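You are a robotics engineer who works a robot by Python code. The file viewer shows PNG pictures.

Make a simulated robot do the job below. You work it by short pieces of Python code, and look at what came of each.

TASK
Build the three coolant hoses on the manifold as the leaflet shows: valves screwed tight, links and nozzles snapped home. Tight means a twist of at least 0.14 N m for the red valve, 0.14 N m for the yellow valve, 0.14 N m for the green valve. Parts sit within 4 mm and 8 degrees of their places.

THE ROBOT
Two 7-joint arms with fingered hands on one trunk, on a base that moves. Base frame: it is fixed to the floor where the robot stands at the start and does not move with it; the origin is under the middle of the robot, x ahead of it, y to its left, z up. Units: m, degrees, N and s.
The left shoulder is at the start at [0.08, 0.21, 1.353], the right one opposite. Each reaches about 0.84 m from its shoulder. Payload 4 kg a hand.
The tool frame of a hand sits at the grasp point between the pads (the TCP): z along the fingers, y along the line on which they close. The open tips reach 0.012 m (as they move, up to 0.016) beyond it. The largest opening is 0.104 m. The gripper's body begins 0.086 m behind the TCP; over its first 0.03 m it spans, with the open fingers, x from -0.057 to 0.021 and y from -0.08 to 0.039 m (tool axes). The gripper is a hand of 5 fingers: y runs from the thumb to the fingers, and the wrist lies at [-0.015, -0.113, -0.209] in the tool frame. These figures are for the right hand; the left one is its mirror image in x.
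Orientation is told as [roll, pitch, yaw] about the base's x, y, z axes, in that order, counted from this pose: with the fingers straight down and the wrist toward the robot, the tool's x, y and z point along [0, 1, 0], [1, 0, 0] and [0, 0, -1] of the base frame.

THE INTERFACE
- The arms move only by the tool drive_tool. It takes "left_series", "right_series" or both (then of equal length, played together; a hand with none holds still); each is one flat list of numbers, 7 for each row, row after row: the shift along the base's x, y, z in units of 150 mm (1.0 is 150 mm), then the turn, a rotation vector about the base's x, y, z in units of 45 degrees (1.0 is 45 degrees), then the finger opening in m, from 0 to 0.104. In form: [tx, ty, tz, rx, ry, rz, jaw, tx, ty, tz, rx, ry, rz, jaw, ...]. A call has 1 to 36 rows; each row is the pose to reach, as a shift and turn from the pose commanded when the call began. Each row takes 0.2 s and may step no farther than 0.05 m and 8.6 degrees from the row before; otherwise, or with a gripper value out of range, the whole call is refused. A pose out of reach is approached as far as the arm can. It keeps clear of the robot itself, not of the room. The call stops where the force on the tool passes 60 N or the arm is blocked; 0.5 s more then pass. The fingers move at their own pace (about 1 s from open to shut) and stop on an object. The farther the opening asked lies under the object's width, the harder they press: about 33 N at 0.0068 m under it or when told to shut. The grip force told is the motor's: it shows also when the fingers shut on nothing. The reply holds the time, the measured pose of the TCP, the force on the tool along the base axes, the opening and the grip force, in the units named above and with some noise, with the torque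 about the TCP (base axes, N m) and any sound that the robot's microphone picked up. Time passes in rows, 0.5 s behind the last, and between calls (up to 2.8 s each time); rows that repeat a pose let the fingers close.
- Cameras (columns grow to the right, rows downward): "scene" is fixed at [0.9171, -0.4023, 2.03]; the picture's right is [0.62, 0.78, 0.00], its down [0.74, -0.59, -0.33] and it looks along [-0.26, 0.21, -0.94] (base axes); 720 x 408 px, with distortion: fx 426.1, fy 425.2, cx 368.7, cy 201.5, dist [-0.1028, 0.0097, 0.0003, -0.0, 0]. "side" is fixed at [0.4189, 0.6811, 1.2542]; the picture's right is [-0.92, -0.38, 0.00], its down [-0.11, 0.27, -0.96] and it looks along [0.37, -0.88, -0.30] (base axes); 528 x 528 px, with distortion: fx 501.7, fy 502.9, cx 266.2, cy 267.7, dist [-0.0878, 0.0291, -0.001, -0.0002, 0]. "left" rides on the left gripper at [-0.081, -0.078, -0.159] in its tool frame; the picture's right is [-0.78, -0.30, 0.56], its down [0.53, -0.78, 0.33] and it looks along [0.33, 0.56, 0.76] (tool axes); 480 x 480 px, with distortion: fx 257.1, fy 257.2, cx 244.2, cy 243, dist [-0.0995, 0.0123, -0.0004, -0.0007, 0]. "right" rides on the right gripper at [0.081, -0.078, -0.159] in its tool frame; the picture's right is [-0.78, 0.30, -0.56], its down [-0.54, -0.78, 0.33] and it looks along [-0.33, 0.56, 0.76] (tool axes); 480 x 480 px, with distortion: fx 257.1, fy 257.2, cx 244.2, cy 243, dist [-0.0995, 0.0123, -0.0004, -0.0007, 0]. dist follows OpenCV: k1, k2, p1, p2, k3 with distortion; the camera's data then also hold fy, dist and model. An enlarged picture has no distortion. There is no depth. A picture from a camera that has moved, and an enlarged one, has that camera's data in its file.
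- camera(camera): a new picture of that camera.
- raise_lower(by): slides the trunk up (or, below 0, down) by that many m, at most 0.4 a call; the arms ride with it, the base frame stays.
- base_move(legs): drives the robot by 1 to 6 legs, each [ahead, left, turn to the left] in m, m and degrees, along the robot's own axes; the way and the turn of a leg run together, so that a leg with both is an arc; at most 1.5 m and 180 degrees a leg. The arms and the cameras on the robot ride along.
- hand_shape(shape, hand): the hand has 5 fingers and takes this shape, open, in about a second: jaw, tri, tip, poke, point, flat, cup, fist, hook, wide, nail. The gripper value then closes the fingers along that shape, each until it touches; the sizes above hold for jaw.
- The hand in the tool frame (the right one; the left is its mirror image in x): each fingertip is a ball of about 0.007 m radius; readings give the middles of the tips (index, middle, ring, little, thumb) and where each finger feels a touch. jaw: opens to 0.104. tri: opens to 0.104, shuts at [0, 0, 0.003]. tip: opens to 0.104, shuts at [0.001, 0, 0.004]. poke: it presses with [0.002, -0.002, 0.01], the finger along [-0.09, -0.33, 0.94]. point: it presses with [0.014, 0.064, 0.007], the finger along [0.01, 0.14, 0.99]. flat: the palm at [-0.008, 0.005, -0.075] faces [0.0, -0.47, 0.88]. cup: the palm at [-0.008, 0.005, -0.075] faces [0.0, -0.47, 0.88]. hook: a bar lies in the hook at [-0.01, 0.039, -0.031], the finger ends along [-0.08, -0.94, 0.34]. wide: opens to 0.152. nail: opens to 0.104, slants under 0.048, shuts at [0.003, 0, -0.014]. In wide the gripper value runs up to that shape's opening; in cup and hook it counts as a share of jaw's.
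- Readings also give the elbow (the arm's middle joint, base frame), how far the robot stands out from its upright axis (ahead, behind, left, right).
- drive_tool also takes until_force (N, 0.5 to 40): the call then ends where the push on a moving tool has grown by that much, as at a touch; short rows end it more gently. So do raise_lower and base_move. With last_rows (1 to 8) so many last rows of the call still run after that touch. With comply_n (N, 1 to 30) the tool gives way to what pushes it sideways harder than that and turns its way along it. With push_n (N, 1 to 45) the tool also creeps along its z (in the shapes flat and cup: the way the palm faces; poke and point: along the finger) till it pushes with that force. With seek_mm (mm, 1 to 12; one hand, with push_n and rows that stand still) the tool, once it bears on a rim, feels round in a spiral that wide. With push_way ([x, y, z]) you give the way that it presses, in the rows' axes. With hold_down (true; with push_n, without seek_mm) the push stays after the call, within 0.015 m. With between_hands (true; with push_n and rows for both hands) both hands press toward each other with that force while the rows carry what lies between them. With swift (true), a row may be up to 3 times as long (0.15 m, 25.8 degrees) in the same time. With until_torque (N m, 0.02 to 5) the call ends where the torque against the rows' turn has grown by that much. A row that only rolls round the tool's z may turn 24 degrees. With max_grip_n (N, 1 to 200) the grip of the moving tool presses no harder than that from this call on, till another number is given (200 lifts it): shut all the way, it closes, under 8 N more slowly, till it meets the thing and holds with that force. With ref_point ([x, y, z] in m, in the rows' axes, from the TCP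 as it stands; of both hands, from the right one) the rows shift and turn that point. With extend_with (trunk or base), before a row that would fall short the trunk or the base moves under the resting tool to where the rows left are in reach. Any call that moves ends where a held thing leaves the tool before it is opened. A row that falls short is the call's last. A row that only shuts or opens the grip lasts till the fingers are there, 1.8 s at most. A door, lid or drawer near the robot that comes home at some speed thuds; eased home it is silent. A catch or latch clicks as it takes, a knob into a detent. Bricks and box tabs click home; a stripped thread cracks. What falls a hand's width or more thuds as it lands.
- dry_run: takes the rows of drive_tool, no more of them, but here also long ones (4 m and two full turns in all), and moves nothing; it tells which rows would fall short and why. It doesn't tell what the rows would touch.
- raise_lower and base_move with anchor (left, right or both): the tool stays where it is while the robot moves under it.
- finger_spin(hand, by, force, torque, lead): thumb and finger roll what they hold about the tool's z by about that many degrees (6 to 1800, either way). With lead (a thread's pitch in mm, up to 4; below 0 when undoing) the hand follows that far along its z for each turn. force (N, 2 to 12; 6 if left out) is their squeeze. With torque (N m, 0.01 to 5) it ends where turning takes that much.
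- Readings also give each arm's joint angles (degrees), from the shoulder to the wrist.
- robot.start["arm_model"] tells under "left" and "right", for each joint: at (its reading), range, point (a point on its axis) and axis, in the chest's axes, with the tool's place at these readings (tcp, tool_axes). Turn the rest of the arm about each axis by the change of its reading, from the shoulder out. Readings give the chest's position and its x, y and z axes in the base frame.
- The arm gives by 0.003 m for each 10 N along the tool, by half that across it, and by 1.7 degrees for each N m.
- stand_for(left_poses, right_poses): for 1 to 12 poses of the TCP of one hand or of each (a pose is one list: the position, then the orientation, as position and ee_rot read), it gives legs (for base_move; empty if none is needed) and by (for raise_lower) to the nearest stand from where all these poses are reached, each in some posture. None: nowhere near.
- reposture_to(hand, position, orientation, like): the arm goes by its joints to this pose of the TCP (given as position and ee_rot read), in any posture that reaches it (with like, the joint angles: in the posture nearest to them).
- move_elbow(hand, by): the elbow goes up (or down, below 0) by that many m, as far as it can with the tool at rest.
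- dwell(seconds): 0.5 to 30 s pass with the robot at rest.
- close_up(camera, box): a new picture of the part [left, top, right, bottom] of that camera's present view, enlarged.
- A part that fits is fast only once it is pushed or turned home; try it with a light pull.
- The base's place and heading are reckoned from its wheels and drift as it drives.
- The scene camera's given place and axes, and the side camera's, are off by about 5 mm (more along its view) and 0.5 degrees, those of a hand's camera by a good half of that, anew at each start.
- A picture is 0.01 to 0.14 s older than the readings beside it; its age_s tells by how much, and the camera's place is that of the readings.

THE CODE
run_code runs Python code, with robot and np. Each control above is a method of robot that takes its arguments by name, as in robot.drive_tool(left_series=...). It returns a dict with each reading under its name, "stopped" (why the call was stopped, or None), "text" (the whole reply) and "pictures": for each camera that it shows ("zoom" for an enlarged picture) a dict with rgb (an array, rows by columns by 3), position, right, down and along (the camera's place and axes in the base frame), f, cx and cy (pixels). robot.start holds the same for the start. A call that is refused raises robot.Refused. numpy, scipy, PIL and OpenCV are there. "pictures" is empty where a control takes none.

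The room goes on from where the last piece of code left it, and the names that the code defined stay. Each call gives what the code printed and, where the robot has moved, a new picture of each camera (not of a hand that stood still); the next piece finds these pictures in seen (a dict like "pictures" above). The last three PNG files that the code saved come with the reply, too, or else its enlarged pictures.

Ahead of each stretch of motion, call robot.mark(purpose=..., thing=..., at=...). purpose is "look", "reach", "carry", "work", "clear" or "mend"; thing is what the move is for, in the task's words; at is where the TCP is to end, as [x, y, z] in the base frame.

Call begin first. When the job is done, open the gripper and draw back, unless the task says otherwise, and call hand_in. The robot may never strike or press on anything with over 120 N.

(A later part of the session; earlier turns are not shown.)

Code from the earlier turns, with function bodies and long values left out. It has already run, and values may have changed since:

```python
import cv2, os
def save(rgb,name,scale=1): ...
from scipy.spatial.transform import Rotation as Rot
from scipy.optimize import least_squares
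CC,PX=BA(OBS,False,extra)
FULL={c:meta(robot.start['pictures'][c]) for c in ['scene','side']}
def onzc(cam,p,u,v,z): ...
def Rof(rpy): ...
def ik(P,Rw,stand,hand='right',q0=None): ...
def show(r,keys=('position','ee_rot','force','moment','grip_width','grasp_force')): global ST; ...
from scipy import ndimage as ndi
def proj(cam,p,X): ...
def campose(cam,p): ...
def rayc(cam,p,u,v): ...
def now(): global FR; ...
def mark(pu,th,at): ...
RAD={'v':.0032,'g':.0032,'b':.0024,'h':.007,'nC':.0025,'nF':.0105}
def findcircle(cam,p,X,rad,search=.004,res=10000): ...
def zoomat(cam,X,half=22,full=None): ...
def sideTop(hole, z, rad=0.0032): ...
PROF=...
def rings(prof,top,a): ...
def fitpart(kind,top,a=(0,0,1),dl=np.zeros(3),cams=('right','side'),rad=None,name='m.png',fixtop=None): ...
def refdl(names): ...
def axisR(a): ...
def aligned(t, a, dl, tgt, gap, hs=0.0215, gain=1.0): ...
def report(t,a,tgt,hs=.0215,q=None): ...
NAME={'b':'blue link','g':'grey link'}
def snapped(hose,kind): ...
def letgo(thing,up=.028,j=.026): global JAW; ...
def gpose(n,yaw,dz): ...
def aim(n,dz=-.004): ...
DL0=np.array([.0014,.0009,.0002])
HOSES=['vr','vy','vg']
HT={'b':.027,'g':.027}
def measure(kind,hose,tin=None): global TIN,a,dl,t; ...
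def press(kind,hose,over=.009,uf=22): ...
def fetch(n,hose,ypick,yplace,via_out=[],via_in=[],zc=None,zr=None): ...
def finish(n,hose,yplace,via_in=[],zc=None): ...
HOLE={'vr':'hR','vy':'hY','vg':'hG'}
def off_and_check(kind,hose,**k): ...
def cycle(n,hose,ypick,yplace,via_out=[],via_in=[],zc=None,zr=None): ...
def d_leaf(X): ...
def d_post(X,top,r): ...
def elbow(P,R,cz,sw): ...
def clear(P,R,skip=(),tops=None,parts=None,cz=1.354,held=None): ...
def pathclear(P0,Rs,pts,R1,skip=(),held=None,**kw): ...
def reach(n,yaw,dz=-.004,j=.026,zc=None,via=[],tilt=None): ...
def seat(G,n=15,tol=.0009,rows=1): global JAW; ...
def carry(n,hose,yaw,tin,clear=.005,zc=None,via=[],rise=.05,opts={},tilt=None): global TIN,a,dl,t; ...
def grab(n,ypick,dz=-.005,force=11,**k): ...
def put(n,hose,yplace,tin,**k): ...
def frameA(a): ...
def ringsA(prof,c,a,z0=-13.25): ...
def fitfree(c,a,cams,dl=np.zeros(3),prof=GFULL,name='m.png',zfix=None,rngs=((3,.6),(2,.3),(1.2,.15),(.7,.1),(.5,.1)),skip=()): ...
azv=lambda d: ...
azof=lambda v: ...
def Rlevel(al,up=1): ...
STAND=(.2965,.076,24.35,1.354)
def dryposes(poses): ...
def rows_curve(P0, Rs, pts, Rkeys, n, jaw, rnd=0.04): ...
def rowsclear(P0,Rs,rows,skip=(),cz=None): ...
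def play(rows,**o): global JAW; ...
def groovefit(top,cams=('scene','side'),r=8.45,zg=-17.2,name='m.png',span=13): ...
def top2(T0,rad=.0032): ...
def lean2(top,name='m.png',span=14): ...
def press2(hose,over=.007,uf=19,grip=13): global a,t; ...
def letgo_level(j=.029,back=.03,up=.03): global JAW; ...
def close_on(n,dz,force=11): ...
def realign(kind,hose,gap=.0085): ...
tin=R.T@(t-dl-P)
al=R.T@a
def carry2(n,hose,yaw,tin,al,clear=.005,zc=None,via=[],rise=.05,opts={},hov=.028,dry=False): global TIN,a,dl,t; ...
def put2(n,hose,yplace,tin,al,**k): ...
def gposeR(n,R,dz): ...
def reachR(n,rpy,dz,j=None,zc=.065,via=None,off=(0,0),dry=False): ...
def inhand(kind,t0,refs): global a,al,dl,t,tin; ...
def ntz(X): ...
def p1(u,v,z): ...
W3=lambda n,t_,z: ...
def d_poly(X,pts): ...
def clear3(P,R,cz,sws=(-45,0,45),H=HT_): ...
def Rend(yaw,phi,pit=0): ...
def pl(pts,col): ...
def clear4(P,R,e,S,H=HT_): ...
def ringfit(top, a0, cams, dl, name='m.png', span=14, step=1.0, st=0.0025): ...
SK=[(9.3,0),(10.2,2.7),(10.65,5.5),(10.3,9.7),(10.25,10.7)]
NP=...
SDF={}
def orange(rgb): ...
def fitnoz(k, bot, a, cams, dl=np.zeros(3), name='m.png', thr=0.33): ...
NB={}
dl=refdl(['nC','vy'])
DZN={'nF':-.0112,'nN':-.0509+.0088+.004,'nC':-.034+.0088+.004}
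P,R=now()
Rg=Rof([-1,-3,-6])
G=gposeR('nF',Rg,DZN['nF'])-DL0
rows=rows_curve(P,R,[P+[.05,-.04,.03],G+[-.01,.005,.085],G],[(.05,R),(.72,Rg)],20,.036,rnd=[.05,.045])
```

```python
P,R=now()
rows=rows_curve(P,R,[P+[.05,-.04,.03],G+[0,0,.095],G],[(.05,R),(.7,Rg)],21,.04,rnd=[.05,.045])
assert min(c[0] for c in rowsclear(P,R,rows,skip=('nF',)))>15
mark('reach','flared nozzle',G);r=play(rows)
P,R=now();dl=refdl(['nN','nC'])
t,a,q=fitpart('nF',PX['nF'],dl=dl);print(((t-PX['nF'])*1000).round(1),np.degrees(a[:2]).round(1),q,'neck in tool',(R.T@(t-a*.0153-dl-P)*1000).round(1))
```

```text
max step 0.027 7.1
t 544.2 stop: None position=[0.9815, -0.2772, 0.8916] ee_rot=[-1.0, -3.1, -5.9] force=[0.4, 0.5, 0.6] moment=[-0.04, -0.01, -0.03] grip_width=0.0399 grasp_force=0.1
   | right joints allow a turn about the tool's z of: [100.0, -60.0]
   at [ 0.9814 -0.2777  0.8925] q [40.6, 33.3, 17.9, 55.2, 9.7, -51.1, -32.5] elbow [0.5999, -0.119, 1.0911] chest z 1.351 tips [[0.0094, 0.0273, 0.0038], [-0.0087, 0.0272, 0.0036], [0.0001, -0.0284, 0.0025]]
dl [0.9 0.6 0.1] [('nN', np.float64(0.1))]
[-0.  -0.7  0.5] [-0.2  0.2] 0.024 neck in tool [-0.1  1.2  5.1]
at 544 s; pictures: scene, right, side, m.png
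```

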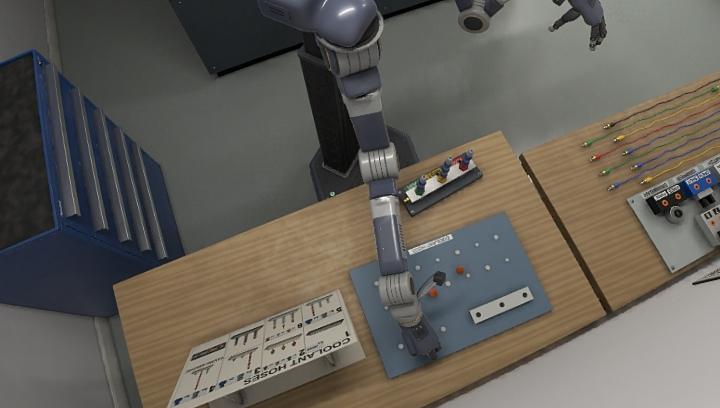

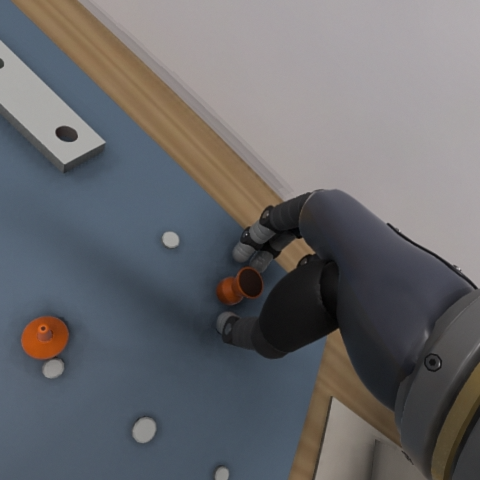

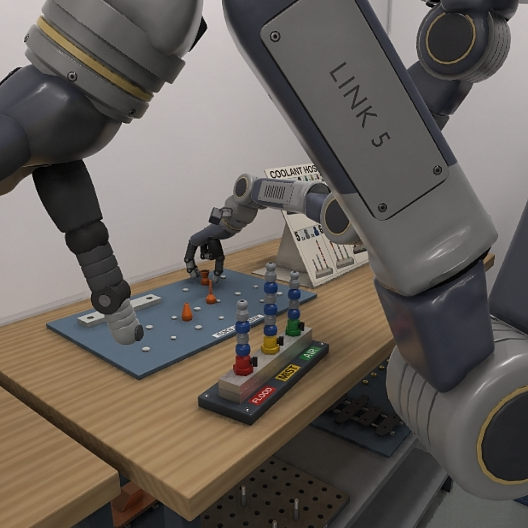

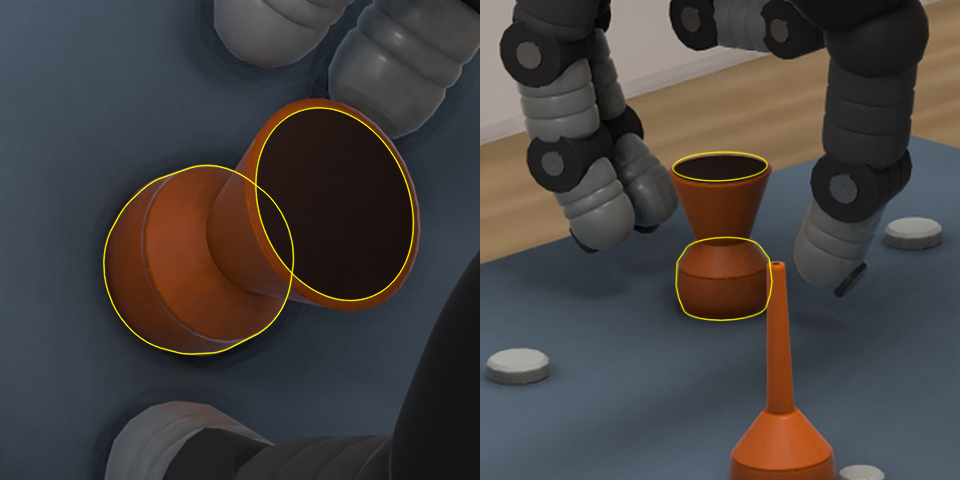

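```python
P,R=now();seat(P+R@np.array([-.0002,0,.0014]),11,rows=2)
inhand('nF',[0,.002,-.0116],['nN','nC'])
```

```text
t 546.3 stop: None force=[1.4, -1.0, 1.6] grip_width=0.0081 grasp_force=8.0
   | right_mean force: [0.73, -0.09, 1.29]
   | right_touch: [[0.0058, 0.0062, 0.0065], [-0.0039, 0.0068, 0.0106], -, -, [-0.0002, -0.0081, 0.0049]]
   | right joints allow a turn about the tool's z of: [100.0, -60.0]
   tips [[0.0092, 0.0092, 0.0042], [-0.0095, 0.0093, 0.0031], [-0.0001, -0.013, 0.003]]
dl [0.9 0.5 0.1] [('nN', np.float64(0.1))]
top in tool [ -1.4   2.2 -10. ] lean in tool [-1.4  3.5] lean [ 0.3 -0.4] 0.027
at 546 s; pictures: scene, right, side, m.png
```

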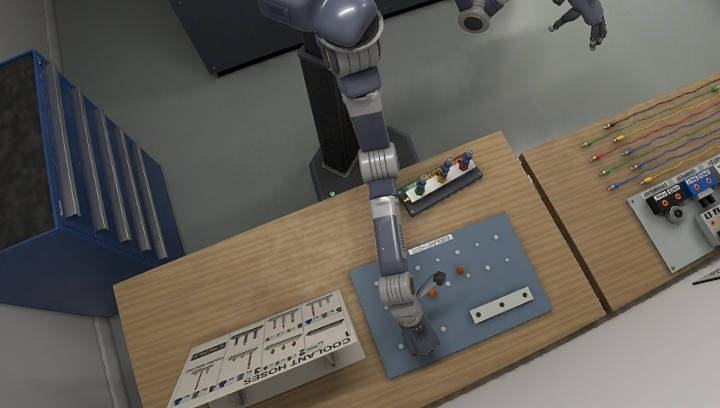

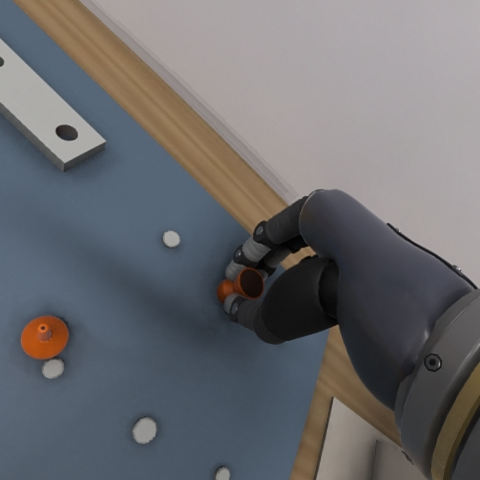

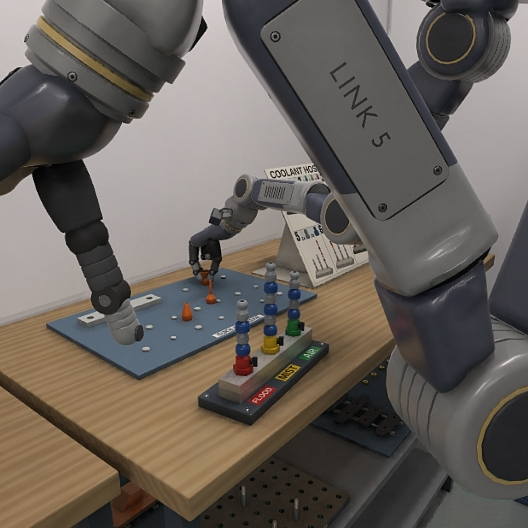

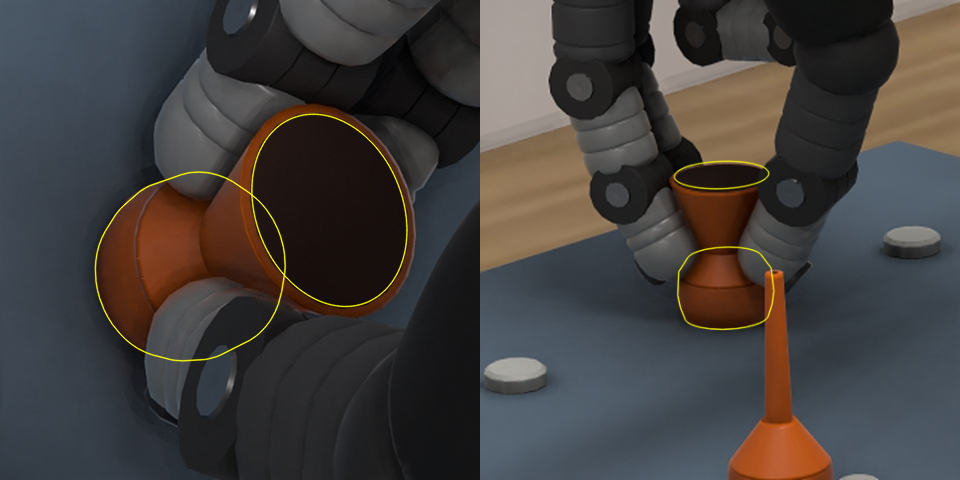

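```python
for yp in(20,30,40):
    Ry=Rof([0,0,yp]);R1=axisR(Ry@al).T@Ry;H=PX['vr']-DL0-R1@tin+[0,0,.038]
    print(yp,clear(H,R1,skip=('vr','nF')),clear(H-[0,0,.02],R1,skip=('vr','nF')),ik(H+[0,0,.03],R1,STAND,q0=np.array([60,-10,-20,130,10,-80,-20.]))[0].round(0))
carry2('nF','vr',28,tin,al,zc=.125,via=[np.array([.79,.06,1.075])],dry=True)
```

```text
20 (42, 'vy', 5, np.float64(0.226)) (28, 'vy', 5, np.float64(0.237)) [ 24.   3. -51. 131. -19. -97.  23.]
30 (40, 'vy', 11, np.float64(0.22)) (32, 'vy', 5, np.float64(0.231)) [ 30.   1. -49. 132. -10. -93.  10.]
40 (35, 'vy', 11, np.float64(0.22)) (34, 'vy', 12, np.float64(0.231)) [ 33.   1. -46. 132.   1. -92.  -3.]
carry clearance (5, 'vr', 29, 19) [-1.4 -3.5 28. ] [0.6941 0.1195 1.0402]
20 every row is in reach
right fingertips at the last pose, as now bent (base frame): [[0.698, 0.132, 1.033], [0.707, 0.116, 1.034], [0.696, 0.094, 1.095], [0.7, 0.084, 1.102], [0.683, 0.114, 1.033]]
at 546 s; pictures: scene, side
```

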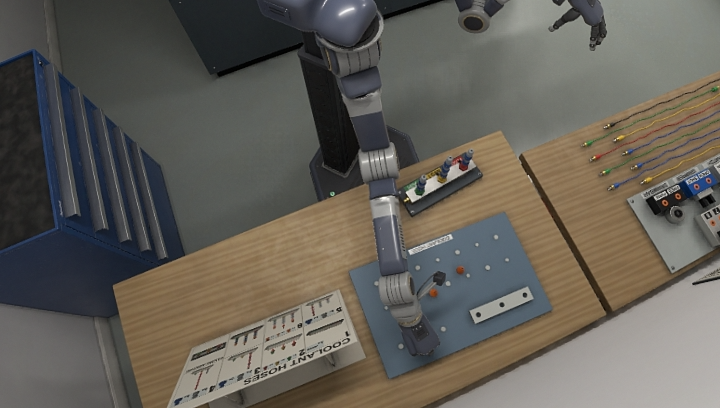

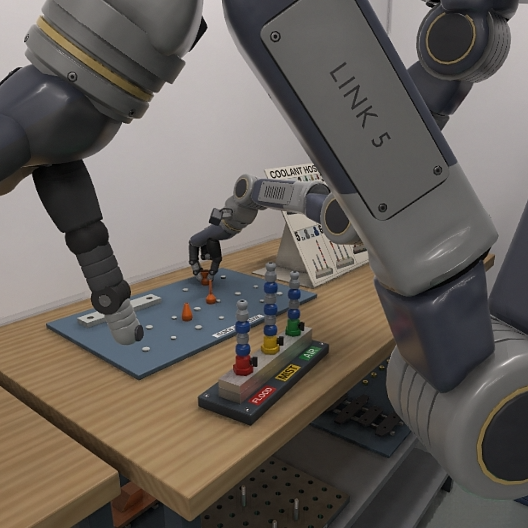

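```python
q=carry2('nF','vr',28,tin,al,zc=.125,via=[np.array([.79,.06,1.075])])
```

```text
carry clearance (5, 'vr', 29, 19) [-1.4 -3.5 28. ] [0.6941 0.1195 1.0402]
t 551.4 stop: None position=[0.6957, 0.1208, 1.0386] ee_rot=[-1.1, -3.6, 28.0] force=[0.3, -0.7, 0.1] moment=[0.0, 0.05, 0.03] grip_width=0.0049 grasp_force=10.6
   | right_touch: [[0.0064, 0.0056, 0.0051], [-0.005, 0.0069, 0.011], -, -, [-0.0001, -0.0074, 0.0054]]
   | right joints allow a turn about the tool's z of: [50.0, -250.0]
   at [0.6936 0.1212 1.0387] [-1.12 -3.54 28.01] err mm [-0.5  1.6 -1.5] q [-5.3, -5.3, -15.0, 129.6, -12.8, -85.1, 12.3] elbow [0.4154, -0.1099, 1.0544] chest z 1.3508
   tips [[0.0097, 0.0074, 0.0043], [-0.0095, 0.0093, 0.0031], [0.0, -0.0126, 0.0021]]
dl [1.3 1.  0.1] [('vy', np.float64(0.1)), ('vg', np.float64(0.0))]
top [-1.2  1.7 37.5] socket [-1.2  0.7 10. ] lean [0. 2.] lean in tool [0.6 4.5] top in tool [ -1.2   1.6 -11.1] 0.056
at 551 s; pictures: scene, right, side, m.png
```

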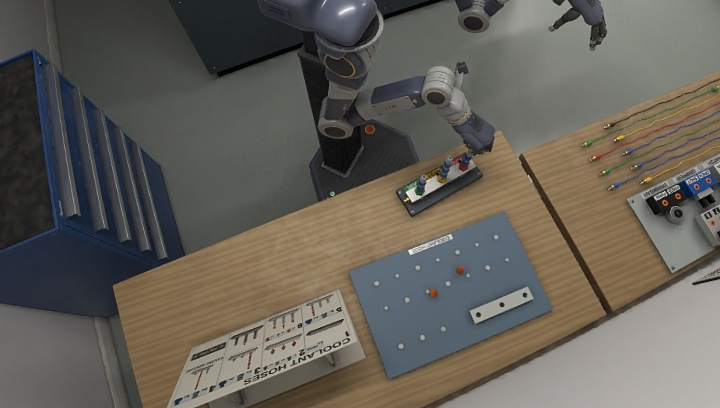

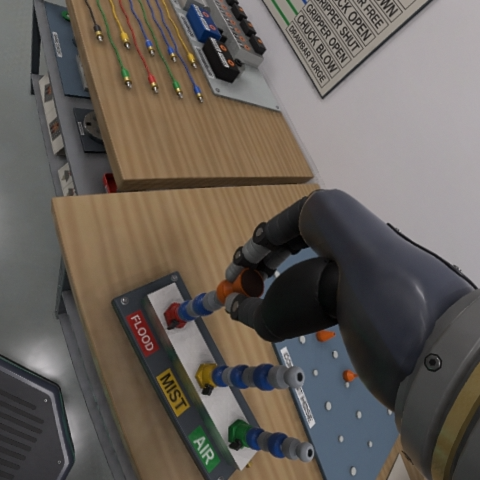

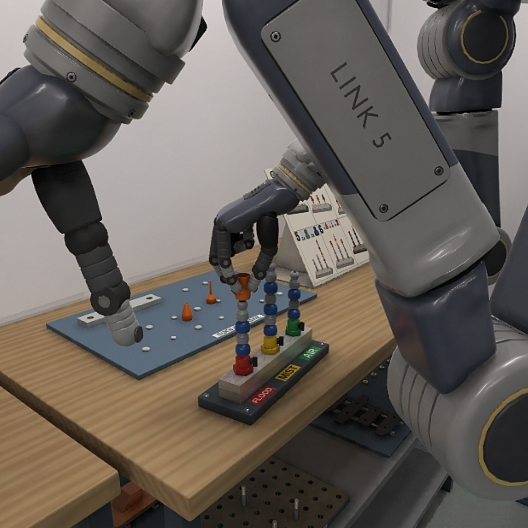

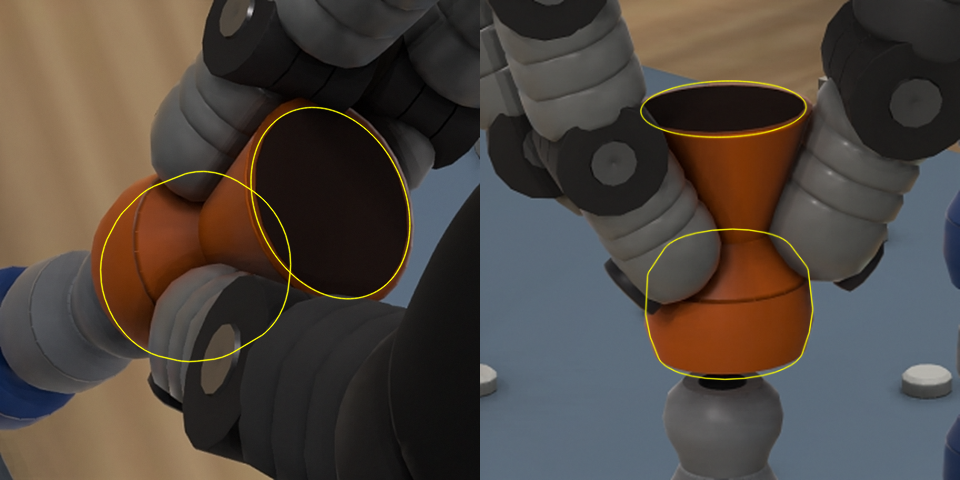

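```python
for a0 in((0,-.03,1),(.02,-.05,1)):
    t,a,q=fitpart('nF',t,a=a0,dl=dl);report(t,a,PX['vr'],.0275,q)
b,a_,inl=fitnoz('nF',t-a*.033,a,('right','side'),dl,name='m2.png',thr=.3);report(b+a_*.033,a_,PX['vr'],.0275,inl)
```

```text
top [-1.4  1.8 37.9] socket [-1.9  2.1 10.4] lean [ 1.1 -0.7] lean in tool [-2.3  4.2] top in tool [ -1.    1.5 -11.5] 0.051
top [-1.5  1.8 38. ] socket [-2.   2.2 10.5] lean [ 1.2 -0.8] lean in tool [-2.4  4.2] top in tool [ -0.9   1.5 -11.6] 0.033
top [-0.8  2.  37.3] socket [-1.7  2.1  9.8] lean [ 1.9 -0.3] lean in tool [-2.3  5.1] top in tool [ -1.1   2.1 -10.9] [0.37, 0.34]
at 551 s; pictures: m.png, m2.png
```

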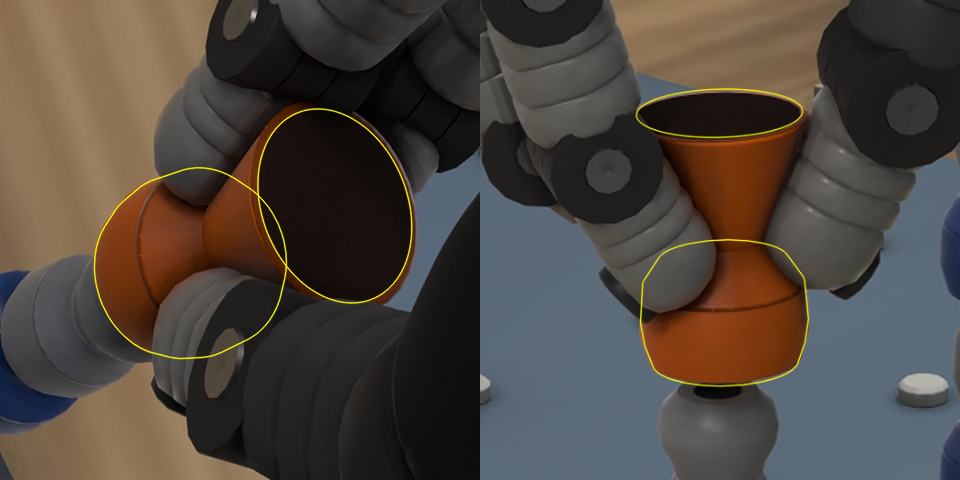

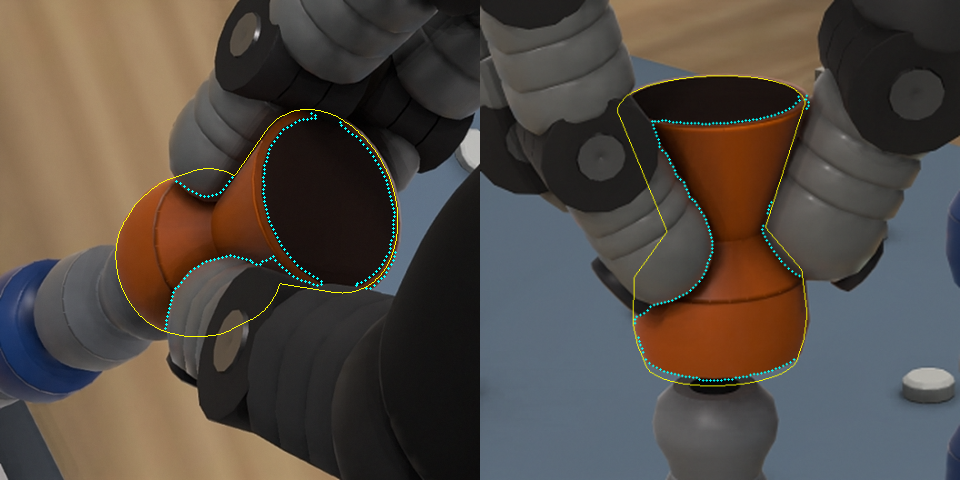

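```python
P,R=now();TIN=R.T@(t-dl-P)
ok=press('nF','vr',over=.009,uf=22)
```

```text
t 553.7 stop: None position=[0.6959, 0.1196, 1.0234] force=[-0.5, -0.6, 17.6] grip_width=0.006 grasp_force=11.1
   | right_touch: [[0.0062, 0.0039, 0.006], [-0.0052, 0.0067, 0.0105], -, -, [-0.0014, -0.0078, 0.0061]]
   | right joints allow a turn about the tool's z of: [60.0, -90.0]
   | heard: snap
dl [2.2 1.2 0.5] [('vy', np.float64(0.1)), ('vg', np.float64(0.1))]
top [ 1.2 -0.2 22.8] socket [ 1.  -0.2 -4.7] lean [ 0.4 -0.1] lean in tool [-2.7  5.3] top in tool [ -1.6   1.9 -12.1] 0.024
HOME
at 554 s; pictures: scene, right, side, m.png
```

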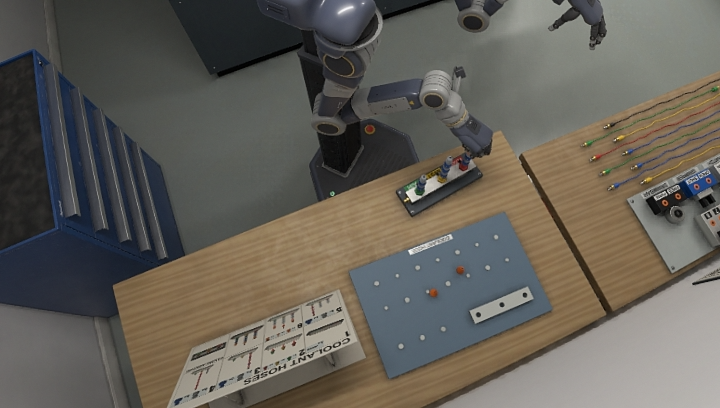

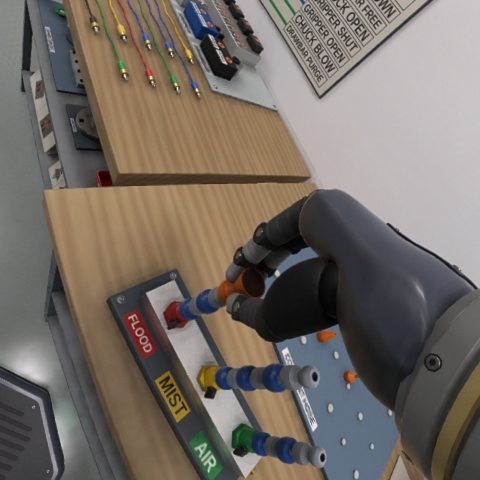

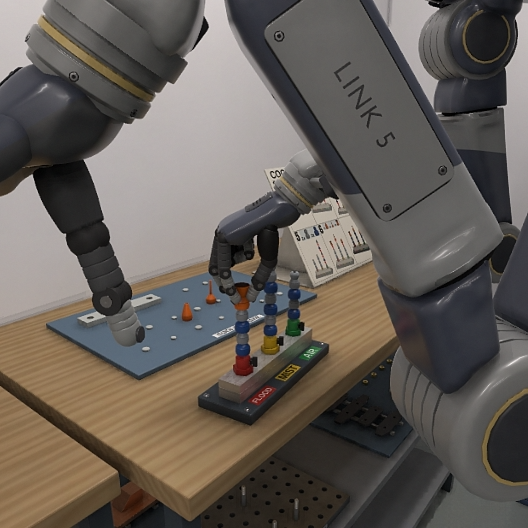

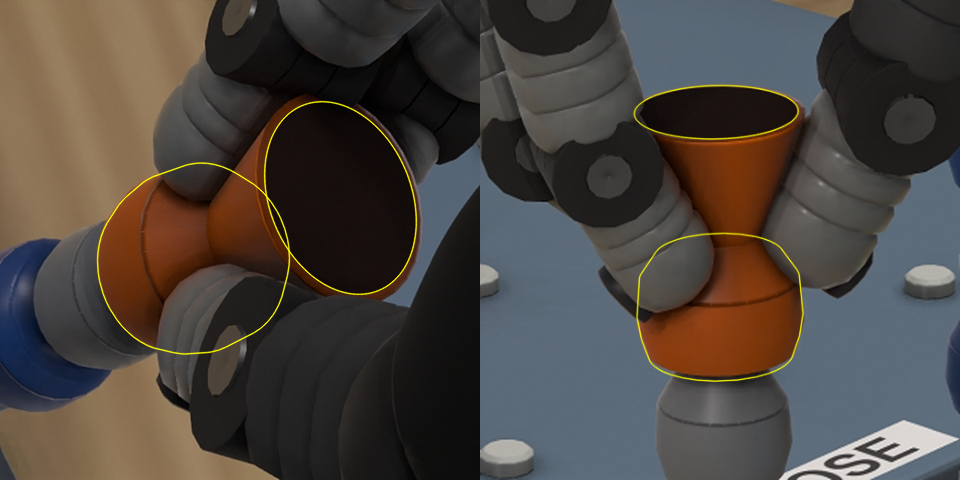

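```python
TOPG={h:PX[h].copy() for h in HOSES}
def noz_off(k,hose,up,j):
    PX[hose]=TOPG[hose]+[0,0,HT[k]-.010];RAD[hose]=RAD[k];letgo(NAME[k],up=up,j=j)
    zt=sideTop(HOLE[hose],PX[hose][2],RAD[hose]);print('top at',zt,'expected',round((PX[hose][2]-PX[HOLE[hose]][2])*1000,2))
noz_off('nF','vr',.04,.038)
P,R=now();dl=refdl(['vy','vg']);t,a,q=fitpart('nF',PX['vr'],dl=dl);report(t,a,TOPG['vr'],.0275,q)
zc=zoomat('scene',PX['nN'],14);dn=onzc('scene',FULL['scene'],428,291,.872);Xd,s,_=findcircle('scene',zc,dn,.0047,.003);print(dn,(dn-PX['nN'])[:2]*1000,azof(dn-PX['nN']))
for y in(-40,-30,-20,-10):
    Rg=Rof([0,-2,y]);G=gposeR('nN',Rg,DZN['nN']);print(y,G.round(4),{k:v for k,v in clear3(G,Rg,1.352,sws=(-35,-15,0,15,35))[0].items() if k not in('nN','nF','tab')})
```

```text
t 556.6 stop: None position=[0.6942, 0.1166, 1.0609] force=[0.5, 0.8, 0.5] grip_width=0.0389
   | right joints allow a turn about the tool's z of: [40.0, -250.0]
top at (np.float64(129.16), 0.09, np.float64(0.42)) expected 129.31
dl [ 0.8  1.5 -1.1] [('vy', np.float64(0.1)), ('vg', np.float64(0.1))]
top [-0.1  0.5 23.4] socket [-0.1  0.4 -4.1] lean [-0.   0.1] lean in tool [-2.4  4.2] top in tool [ 1.3  0.8 26. ] 0.035
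[ 0.90089312 -0.18563658  0.872     ] [-13.32177016  -7.46138549] -150.7
-40 [ 0.913  -0.1775  0.8821] {'vy': (37, 31), 'vg': (25, 45)}
-30 [ 0.9129 -0.1778  0.8821] {'vy': (45, 32), 'vg': (28, 31)}
-20 [ 0.9129 -0.178   0.8821] {'vg': (30, 31)}
-10 [ 0.9128 -0.1782  0.8821] {'vg': (34, 31)}
at 557 s; pictures: scene, right, side, m.png
```

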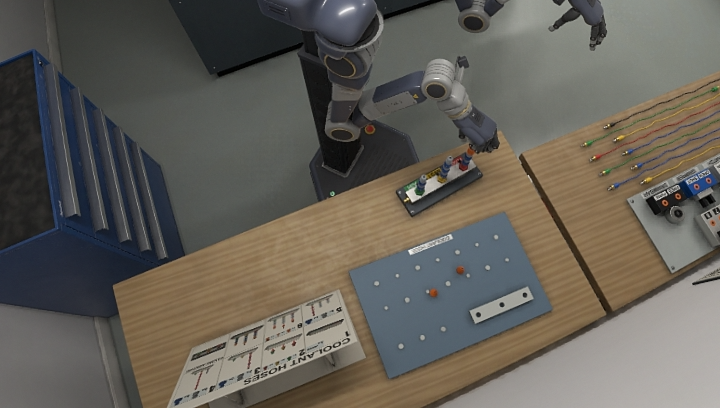

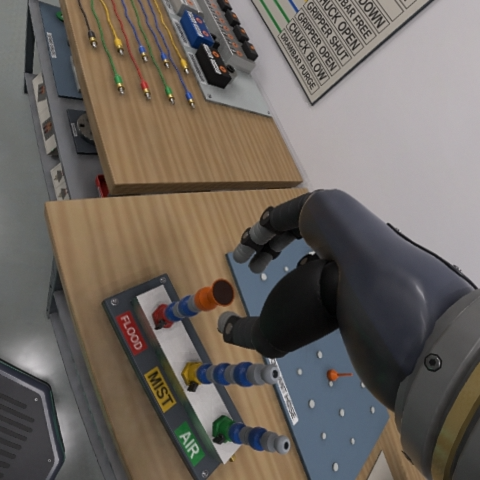

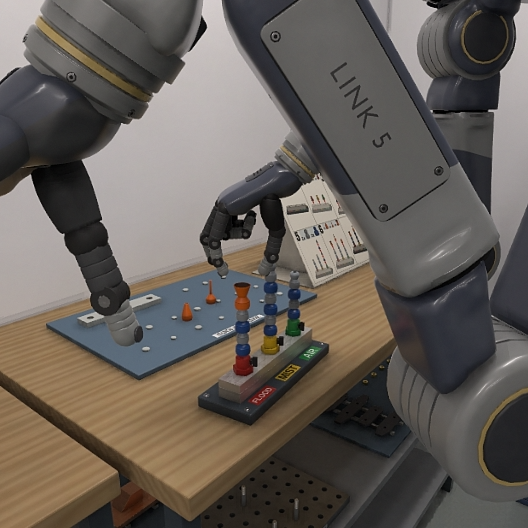

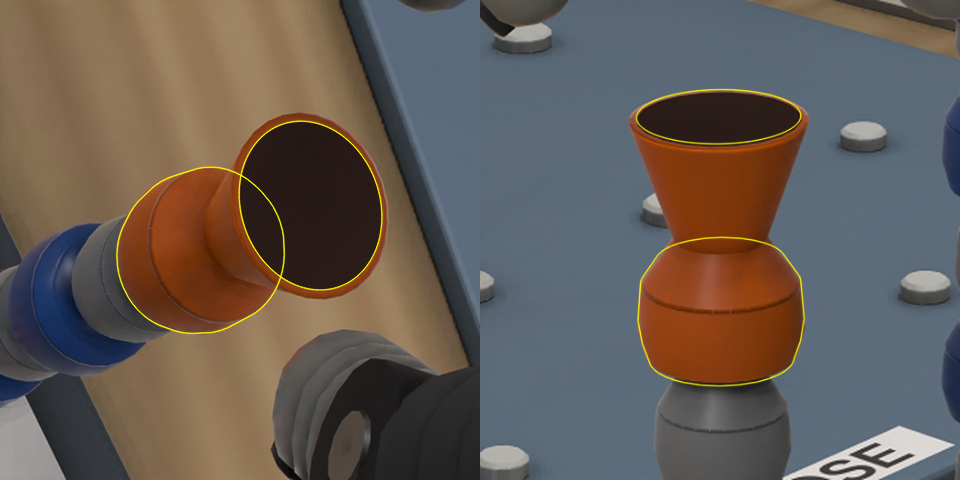

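```python
PIN=np.array([.0003,.0006,0.])
P,R=now();Rg=Rof([0,-2,-22]);G=gposeR('nN',Rg,DZN['nN'])-DL0+[0,0,.002]
rows=rows_curve(P,R,[P+[.10,-.025,.005],G+[0,0,.125],G],[(.1,R),(.7,Rg)],19,.038,rnd=[.06,.055])
cl=[min([v[0] for k,v in clear3(P+rw[:3]*.15,Rot.from_rotvec(np.radians(rw[3:6]*45)).as_matrix()@R,1.352,sws=(-30,0,30))[0].items() if k not in('nN','nF','tab')]+[99]) for rw in rows];print(cl)
print([(np.round((P+rw[:3]*.15-G)*1000)).tolist() for rw in rows[-8:]])
txt=robot.dry_run(right_series=[float(x) for x in rows.ravel()])['text'];assert min(cl)>=10 and txt.startswith('every'),txt
mark('reach','needle nozzle',G);r=play(rows)
P,R=now();dl=refdl(['nC'])
t,a,q=fitpart('nN',PX['nN'],dl=dl);print(((t-PX['nN'])*1000).round(1),np.degrees(a[:2]).round(1),q,'grip point in tool',(R.T@(t-a*(.0509-.0088)-dl-P)*1000).round(1))
```

```text
max step 0.033 4.4
[19, 17, 24, 48, 99, 99, 99, 99, 99, 99, 99, 99, 99, 99, 99, 44, 36, 32, 30]
[[-19.0, 43.0, 134.0], [-7.0, 17.0, 119.0], [-1.0, 2.0, 90.0], [0.0, 0.0, 59.0], [0.0, 0.0, 34.0], [0.0, 0.0, 16.0], [0.0, 0.0, 5.0], [0.0, 0.0, 0.0]]
t 560.6 stop: None position=[0.9141, -0.1785, 0.883] ee_rot=[-0.2, -1.7, -22.0] force=[0.0, 0.5, 0.1] moment=[0.01, 0.0, -0.02] grip_width=0.0389 grasp_force=0.1
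   | right_touch: [-, -, -, -, [0.0041, -0.031, 0.0116]]
   | right joints allow a turn about the tool's z of: [120.0, -130.0]
   at [ 0.9134 -0.1787  0.8834] q [26.9, 13.5, 10.1, 79.4, -9.9, -54.6, 11.8] elbow [0.5059, -0.0815, 1.0553] chest z 1.3519 tips [[0.0088, 0.0255, 0.0044], [-0.0079, 0.0272, 0.0043], [-0.0006, -0.0269, 0.0034]]
dl [1.3 1.1 0.4] [('nC', np.float64(0.1))]
[-0.3  0.4  0.8] [-0.2  0.2] 0.022 grip point in tool [-0.4 -0.6  4.9]
at 561 s; pictures: scene, right, side, m.png
```

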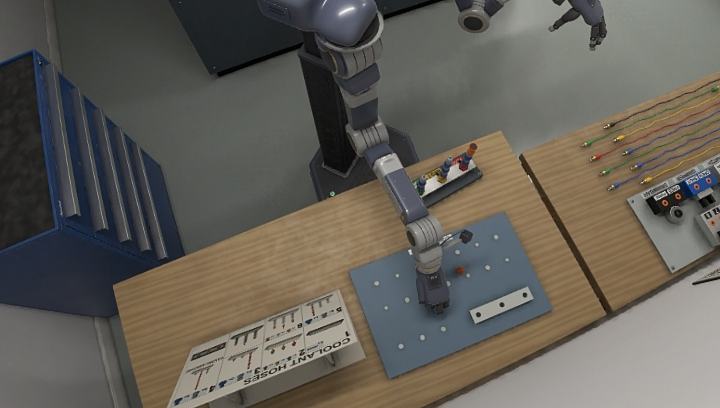

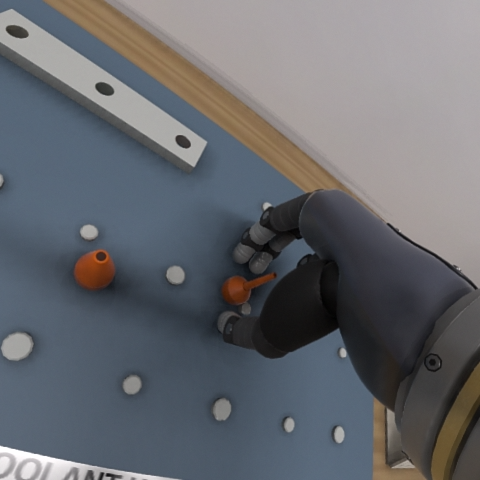

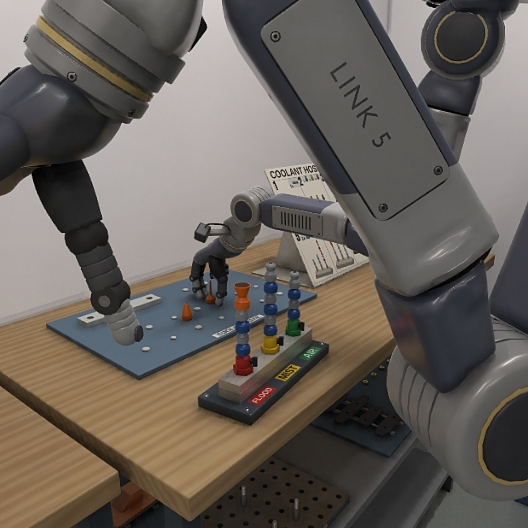

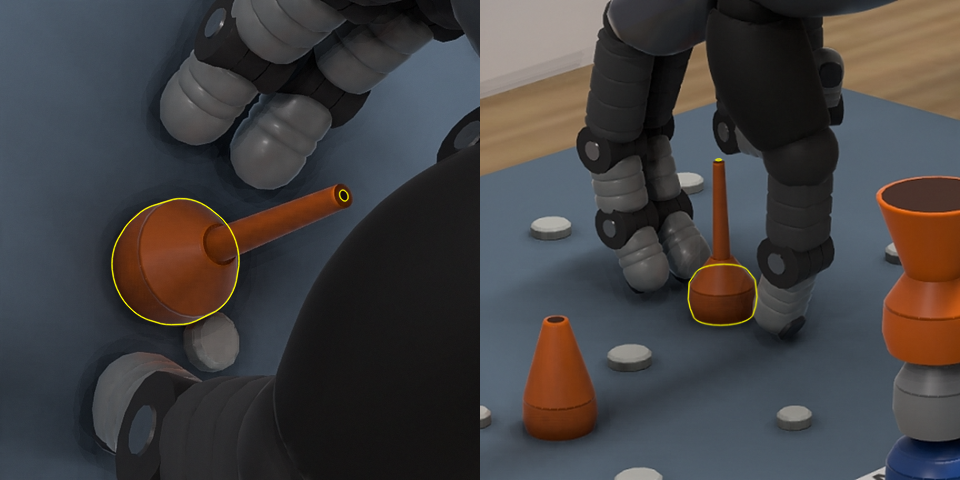

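```python
P,R=now();seat(P+R@np.array([-.0007,-.0009,0]),12,rows=2)
inhand('nN',[0,.002,-.0375],['nC'])
```

```text
t 562.5 stop: None force=[-0.8, 0.0, 0.2] grip_width=0.0149 grasp_force=8.3
   | right_mean force: [0.15, -0.06, 0.52]
   | right_touch: [[0.0075, 0.0092, 0.0021], [-0.0043, 0.0065, 0.0028], -, -, [0.0007, -0.011, 0.0026]]
   | right joints allow a turn about the tool's z of: [120.0, -130.0]
   tips [[0.0097, 0.0128, 0.0044], [-0.0092, 0.0102, 0.0043], [-0.0009, -0.0161, 0.0025]]
dl [ 1.1 -0.3  0.4] [('nC', np.float64(0.1))]
top in tool [  1.6   1.3 -37.1] lean in tool [0.4 1.8] lean [0.3 0.6] 0.018
at 562 s; pictures: scene, right, side, m.png
```

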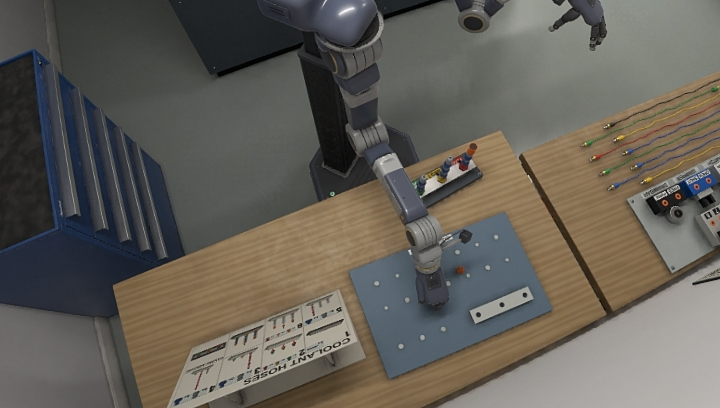

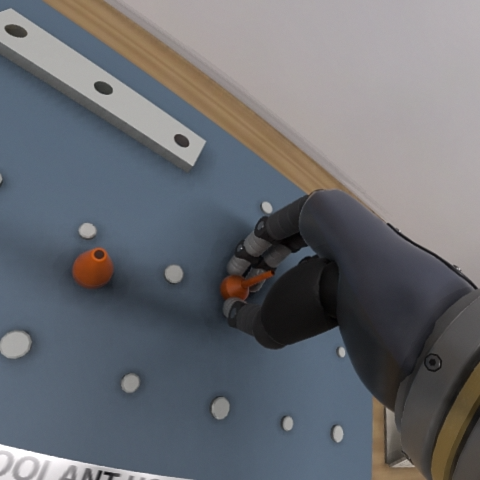

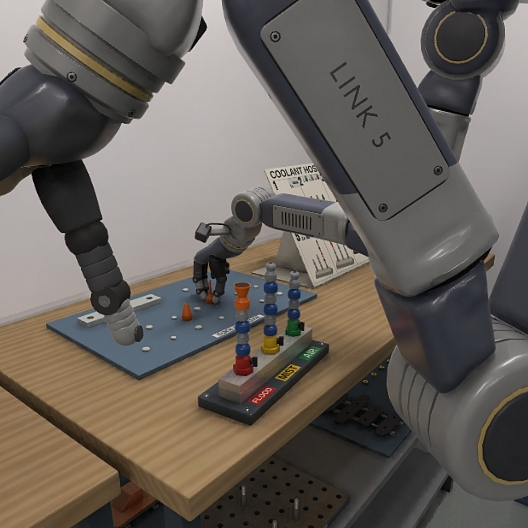

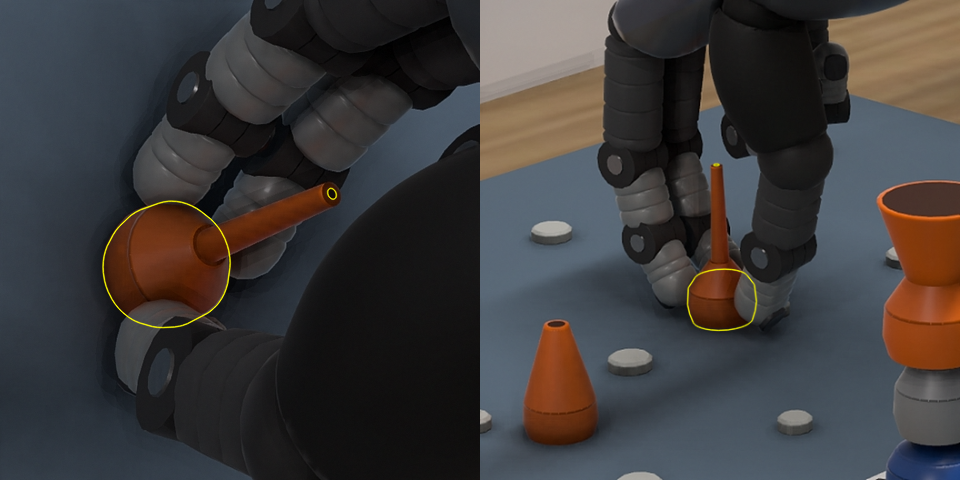

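```python
for yp in(30,40):
    Ry=Rof([0,0,yp]);R1=axisR(Ry@al).T@Ry;H=PX['vy']-DL0-R1@tin+[0,0,HT['nN']+.005]
    print(yp,H.round(4),clear(H-[0,0,.02],R1,skip=('vy','nN')),ik(H+[0,0,.045],R1,STAND,q0=np.array([35,-10,-20,130,10,-80,-20.]))[0].round(0))
    dryposes([(PX['nN']+[0,0,.1],Rof([0,-2,0])),(H+[.05,-.03,.028],R1),(H+[0,0,.028],R1),(H,R1),(H-[0,0,.022],R1),(H+[0,0,.048],R1)])
carry2('nN','vy',38,tin,al,zc=.16,via=[np.array([.765,-.02,1.095])],dry=True)
```

```text
30 [0.686  0.0438 1.0651] (41, 'vr', 24, np.float64(0.18)) [  28.    4.  -25.  143.    7. -108.   -3.]
every row is in reach
40 [0.6862 0.0439 1.0651] (38, 'vr', 24, np.float64(0.188)) [  32.    6.  -22.  141.   19. -109.  -12.]
every row is in reach
carry clearance (5, 'vy', 29, 15) [ 0.4 -1.8 38. ] [0.6861 0.0439 1.0651]
16 every row is in reach
right fingertips at the last pose, as now bent (base frame): [[0.691, 0.058, 1.06], [0.7, 0.042, 1.06], [0.695, 0.017, 1.122], [0.701, 0.008, 1.128], [0.674, 0.033, 1.061]]
at 562 s; pictures: scene, side
```

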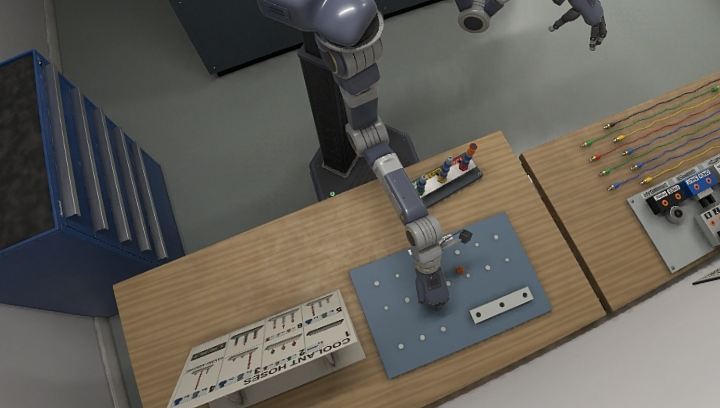

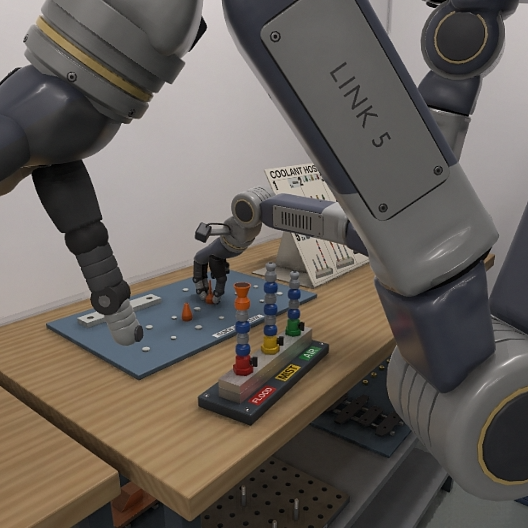

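```python
q=carry2('nN','vy',38,tin,al,zc=.16,via=[np.array([.765,-.02,1.095])])
```

```text
carry clearance (5, 'vy', 29, 15) [ 0.4 -1.8 38. ] [0.6861 0.0439 1.0651]
t 566.1 stop: None position=[0.6852, 0.0448, 1.0633] ee_rot=[0.6, -2.1, 38.0] force=[-0.3, -0.1, 0.1] moment=[-0.01, -0.01, -0.01] grip_width=0.0128 grasp_force=8.5
   | right_touch: [[0.0083, 0.0093, 0.0029], [-0.0047, 0.0059, 0.0039], -, -, [0.0011, -0.0105, 0.0032]]
   | right joints allow a turn about the tool's z of: [60.0, -40.0]
   at [0.6852 0.0439 1.0644] [ 0.55 -2.08 38.05] err mm [-0.9  0.  -0.7] q [15.1, -8.6, -5.1, 139.1, 14.6, -94.0, -18.0] elbow [0.3907, -0.0974, 1.0571] chest z 1.3513
   tips [[0.0097, 0.0128, 0.0044], [-0.0087, 0.0095, 0.0034], [0.0007, -0.0165, 0.0025]]
dl [ 0.7  1.2 -0.1] [('vr', np.float64(0.1)), ('vg', np.float64(0.1))]
top [-3.2  0.9 54.6] socket [-1.5  0.7  9.3] lean [-2.2  0.2] lean in tool [2.1 0.5] top in tool [  3.1   0.6 -36.8] 0.005
at 566 s; pictures: scene, right, side, m.png
```

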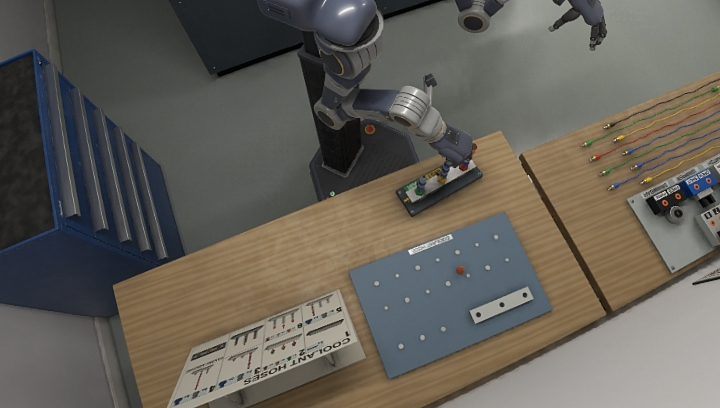

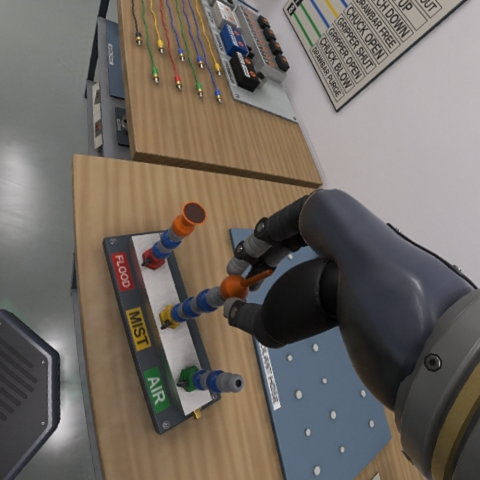

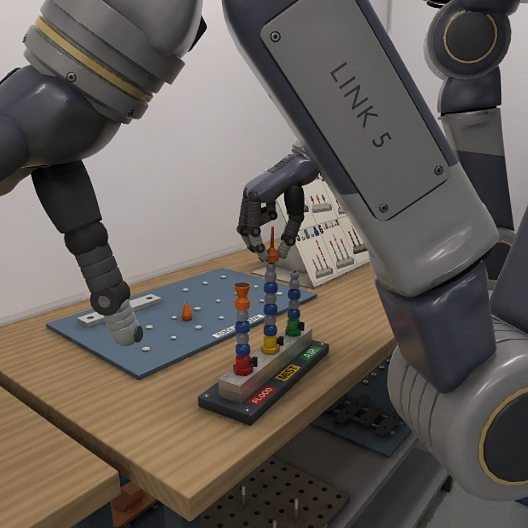

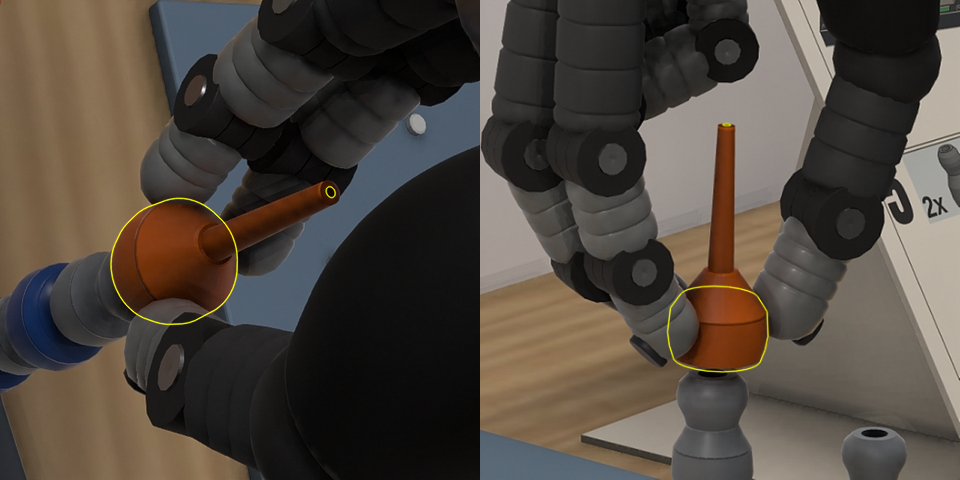

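```python
def press3(kind,hose,over=.008,uf=18,gf=14):
    P,R=now();hs=HT[kind]-.0055;Pn,Rn=aligned(t,a,dl,PX[hose],.006,hs)
    rv=np.degrees(Rot.from_matrix(Rn@R.T).as_rotvec())/45;d=Pn-P;rows=[]
    for u,w in((.65,.4),(1,.75),(1,1)): rows+=[d[0]*u/.15,d[1]*u/.15,d[2]*w/.15,*(rv*u),0]
    n=int(np.ceil((.0105+over)/.0028))
    for i in range(n): rows+=[d[0]/.15,d[1]/.15,(d[2]-(.0105+over)*(i+1)/n)/.15,*rv,0]
    mark('work',NAME[kind],Pn-[0,0,.0105])
    r=robot.drive_tool(right_series=[float(x) for x in rows],until_force=uf,max_grip_n=gf);show(r,('position','force','grip_width','grasp_force'))
    P,R=now();d2=refdl([h for h in HOSES if h!=hose])
    t2,a2,q=fitpart(kind,PX[hose]+[0,0,HT[kind]-.010],dl=d2);report(t2,a2,PX[hose],hs,q)
    e=t2-a2*hs-PX[hose];ok='snap' in r['text'] and np.linalg.norm(e-[0,0,-.0045])<.0016
    print('HOME' if ok else 'NOT HOME');return ok
ok=press3('nN','vy')
```

```text
t 568.4 stop: None position=[0.6881, 0.0427, 1.0464] force=[-1.1, 0.1, 10.9] grip_width=0.0126 grasp_force=13.8
   | right_touch: [[0.0079, 0.0077, 0.0025], [-0.0042, 0.0061, 0.0028], -, -, [0.0011, -0.0112, 0.0018]]
   | right joints allow a turn about the tool's z of: [60.0, -50.0]
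   | heard: snap
dl [1.2 0.7 0.3] [('vr', np.float64(0.0)), ('vg', np.float64(0.1))]
top [ 1.5 -1.  40.8] socket [ 0.9 -0.5 -4.6] lean [ 0.8 -0.6] lean in tool [1.2 1. ] top in tool [  2.3   1.3 -39.8] 0.007
HOME
at 568 s; pictures: scene, right, side, m.png
```

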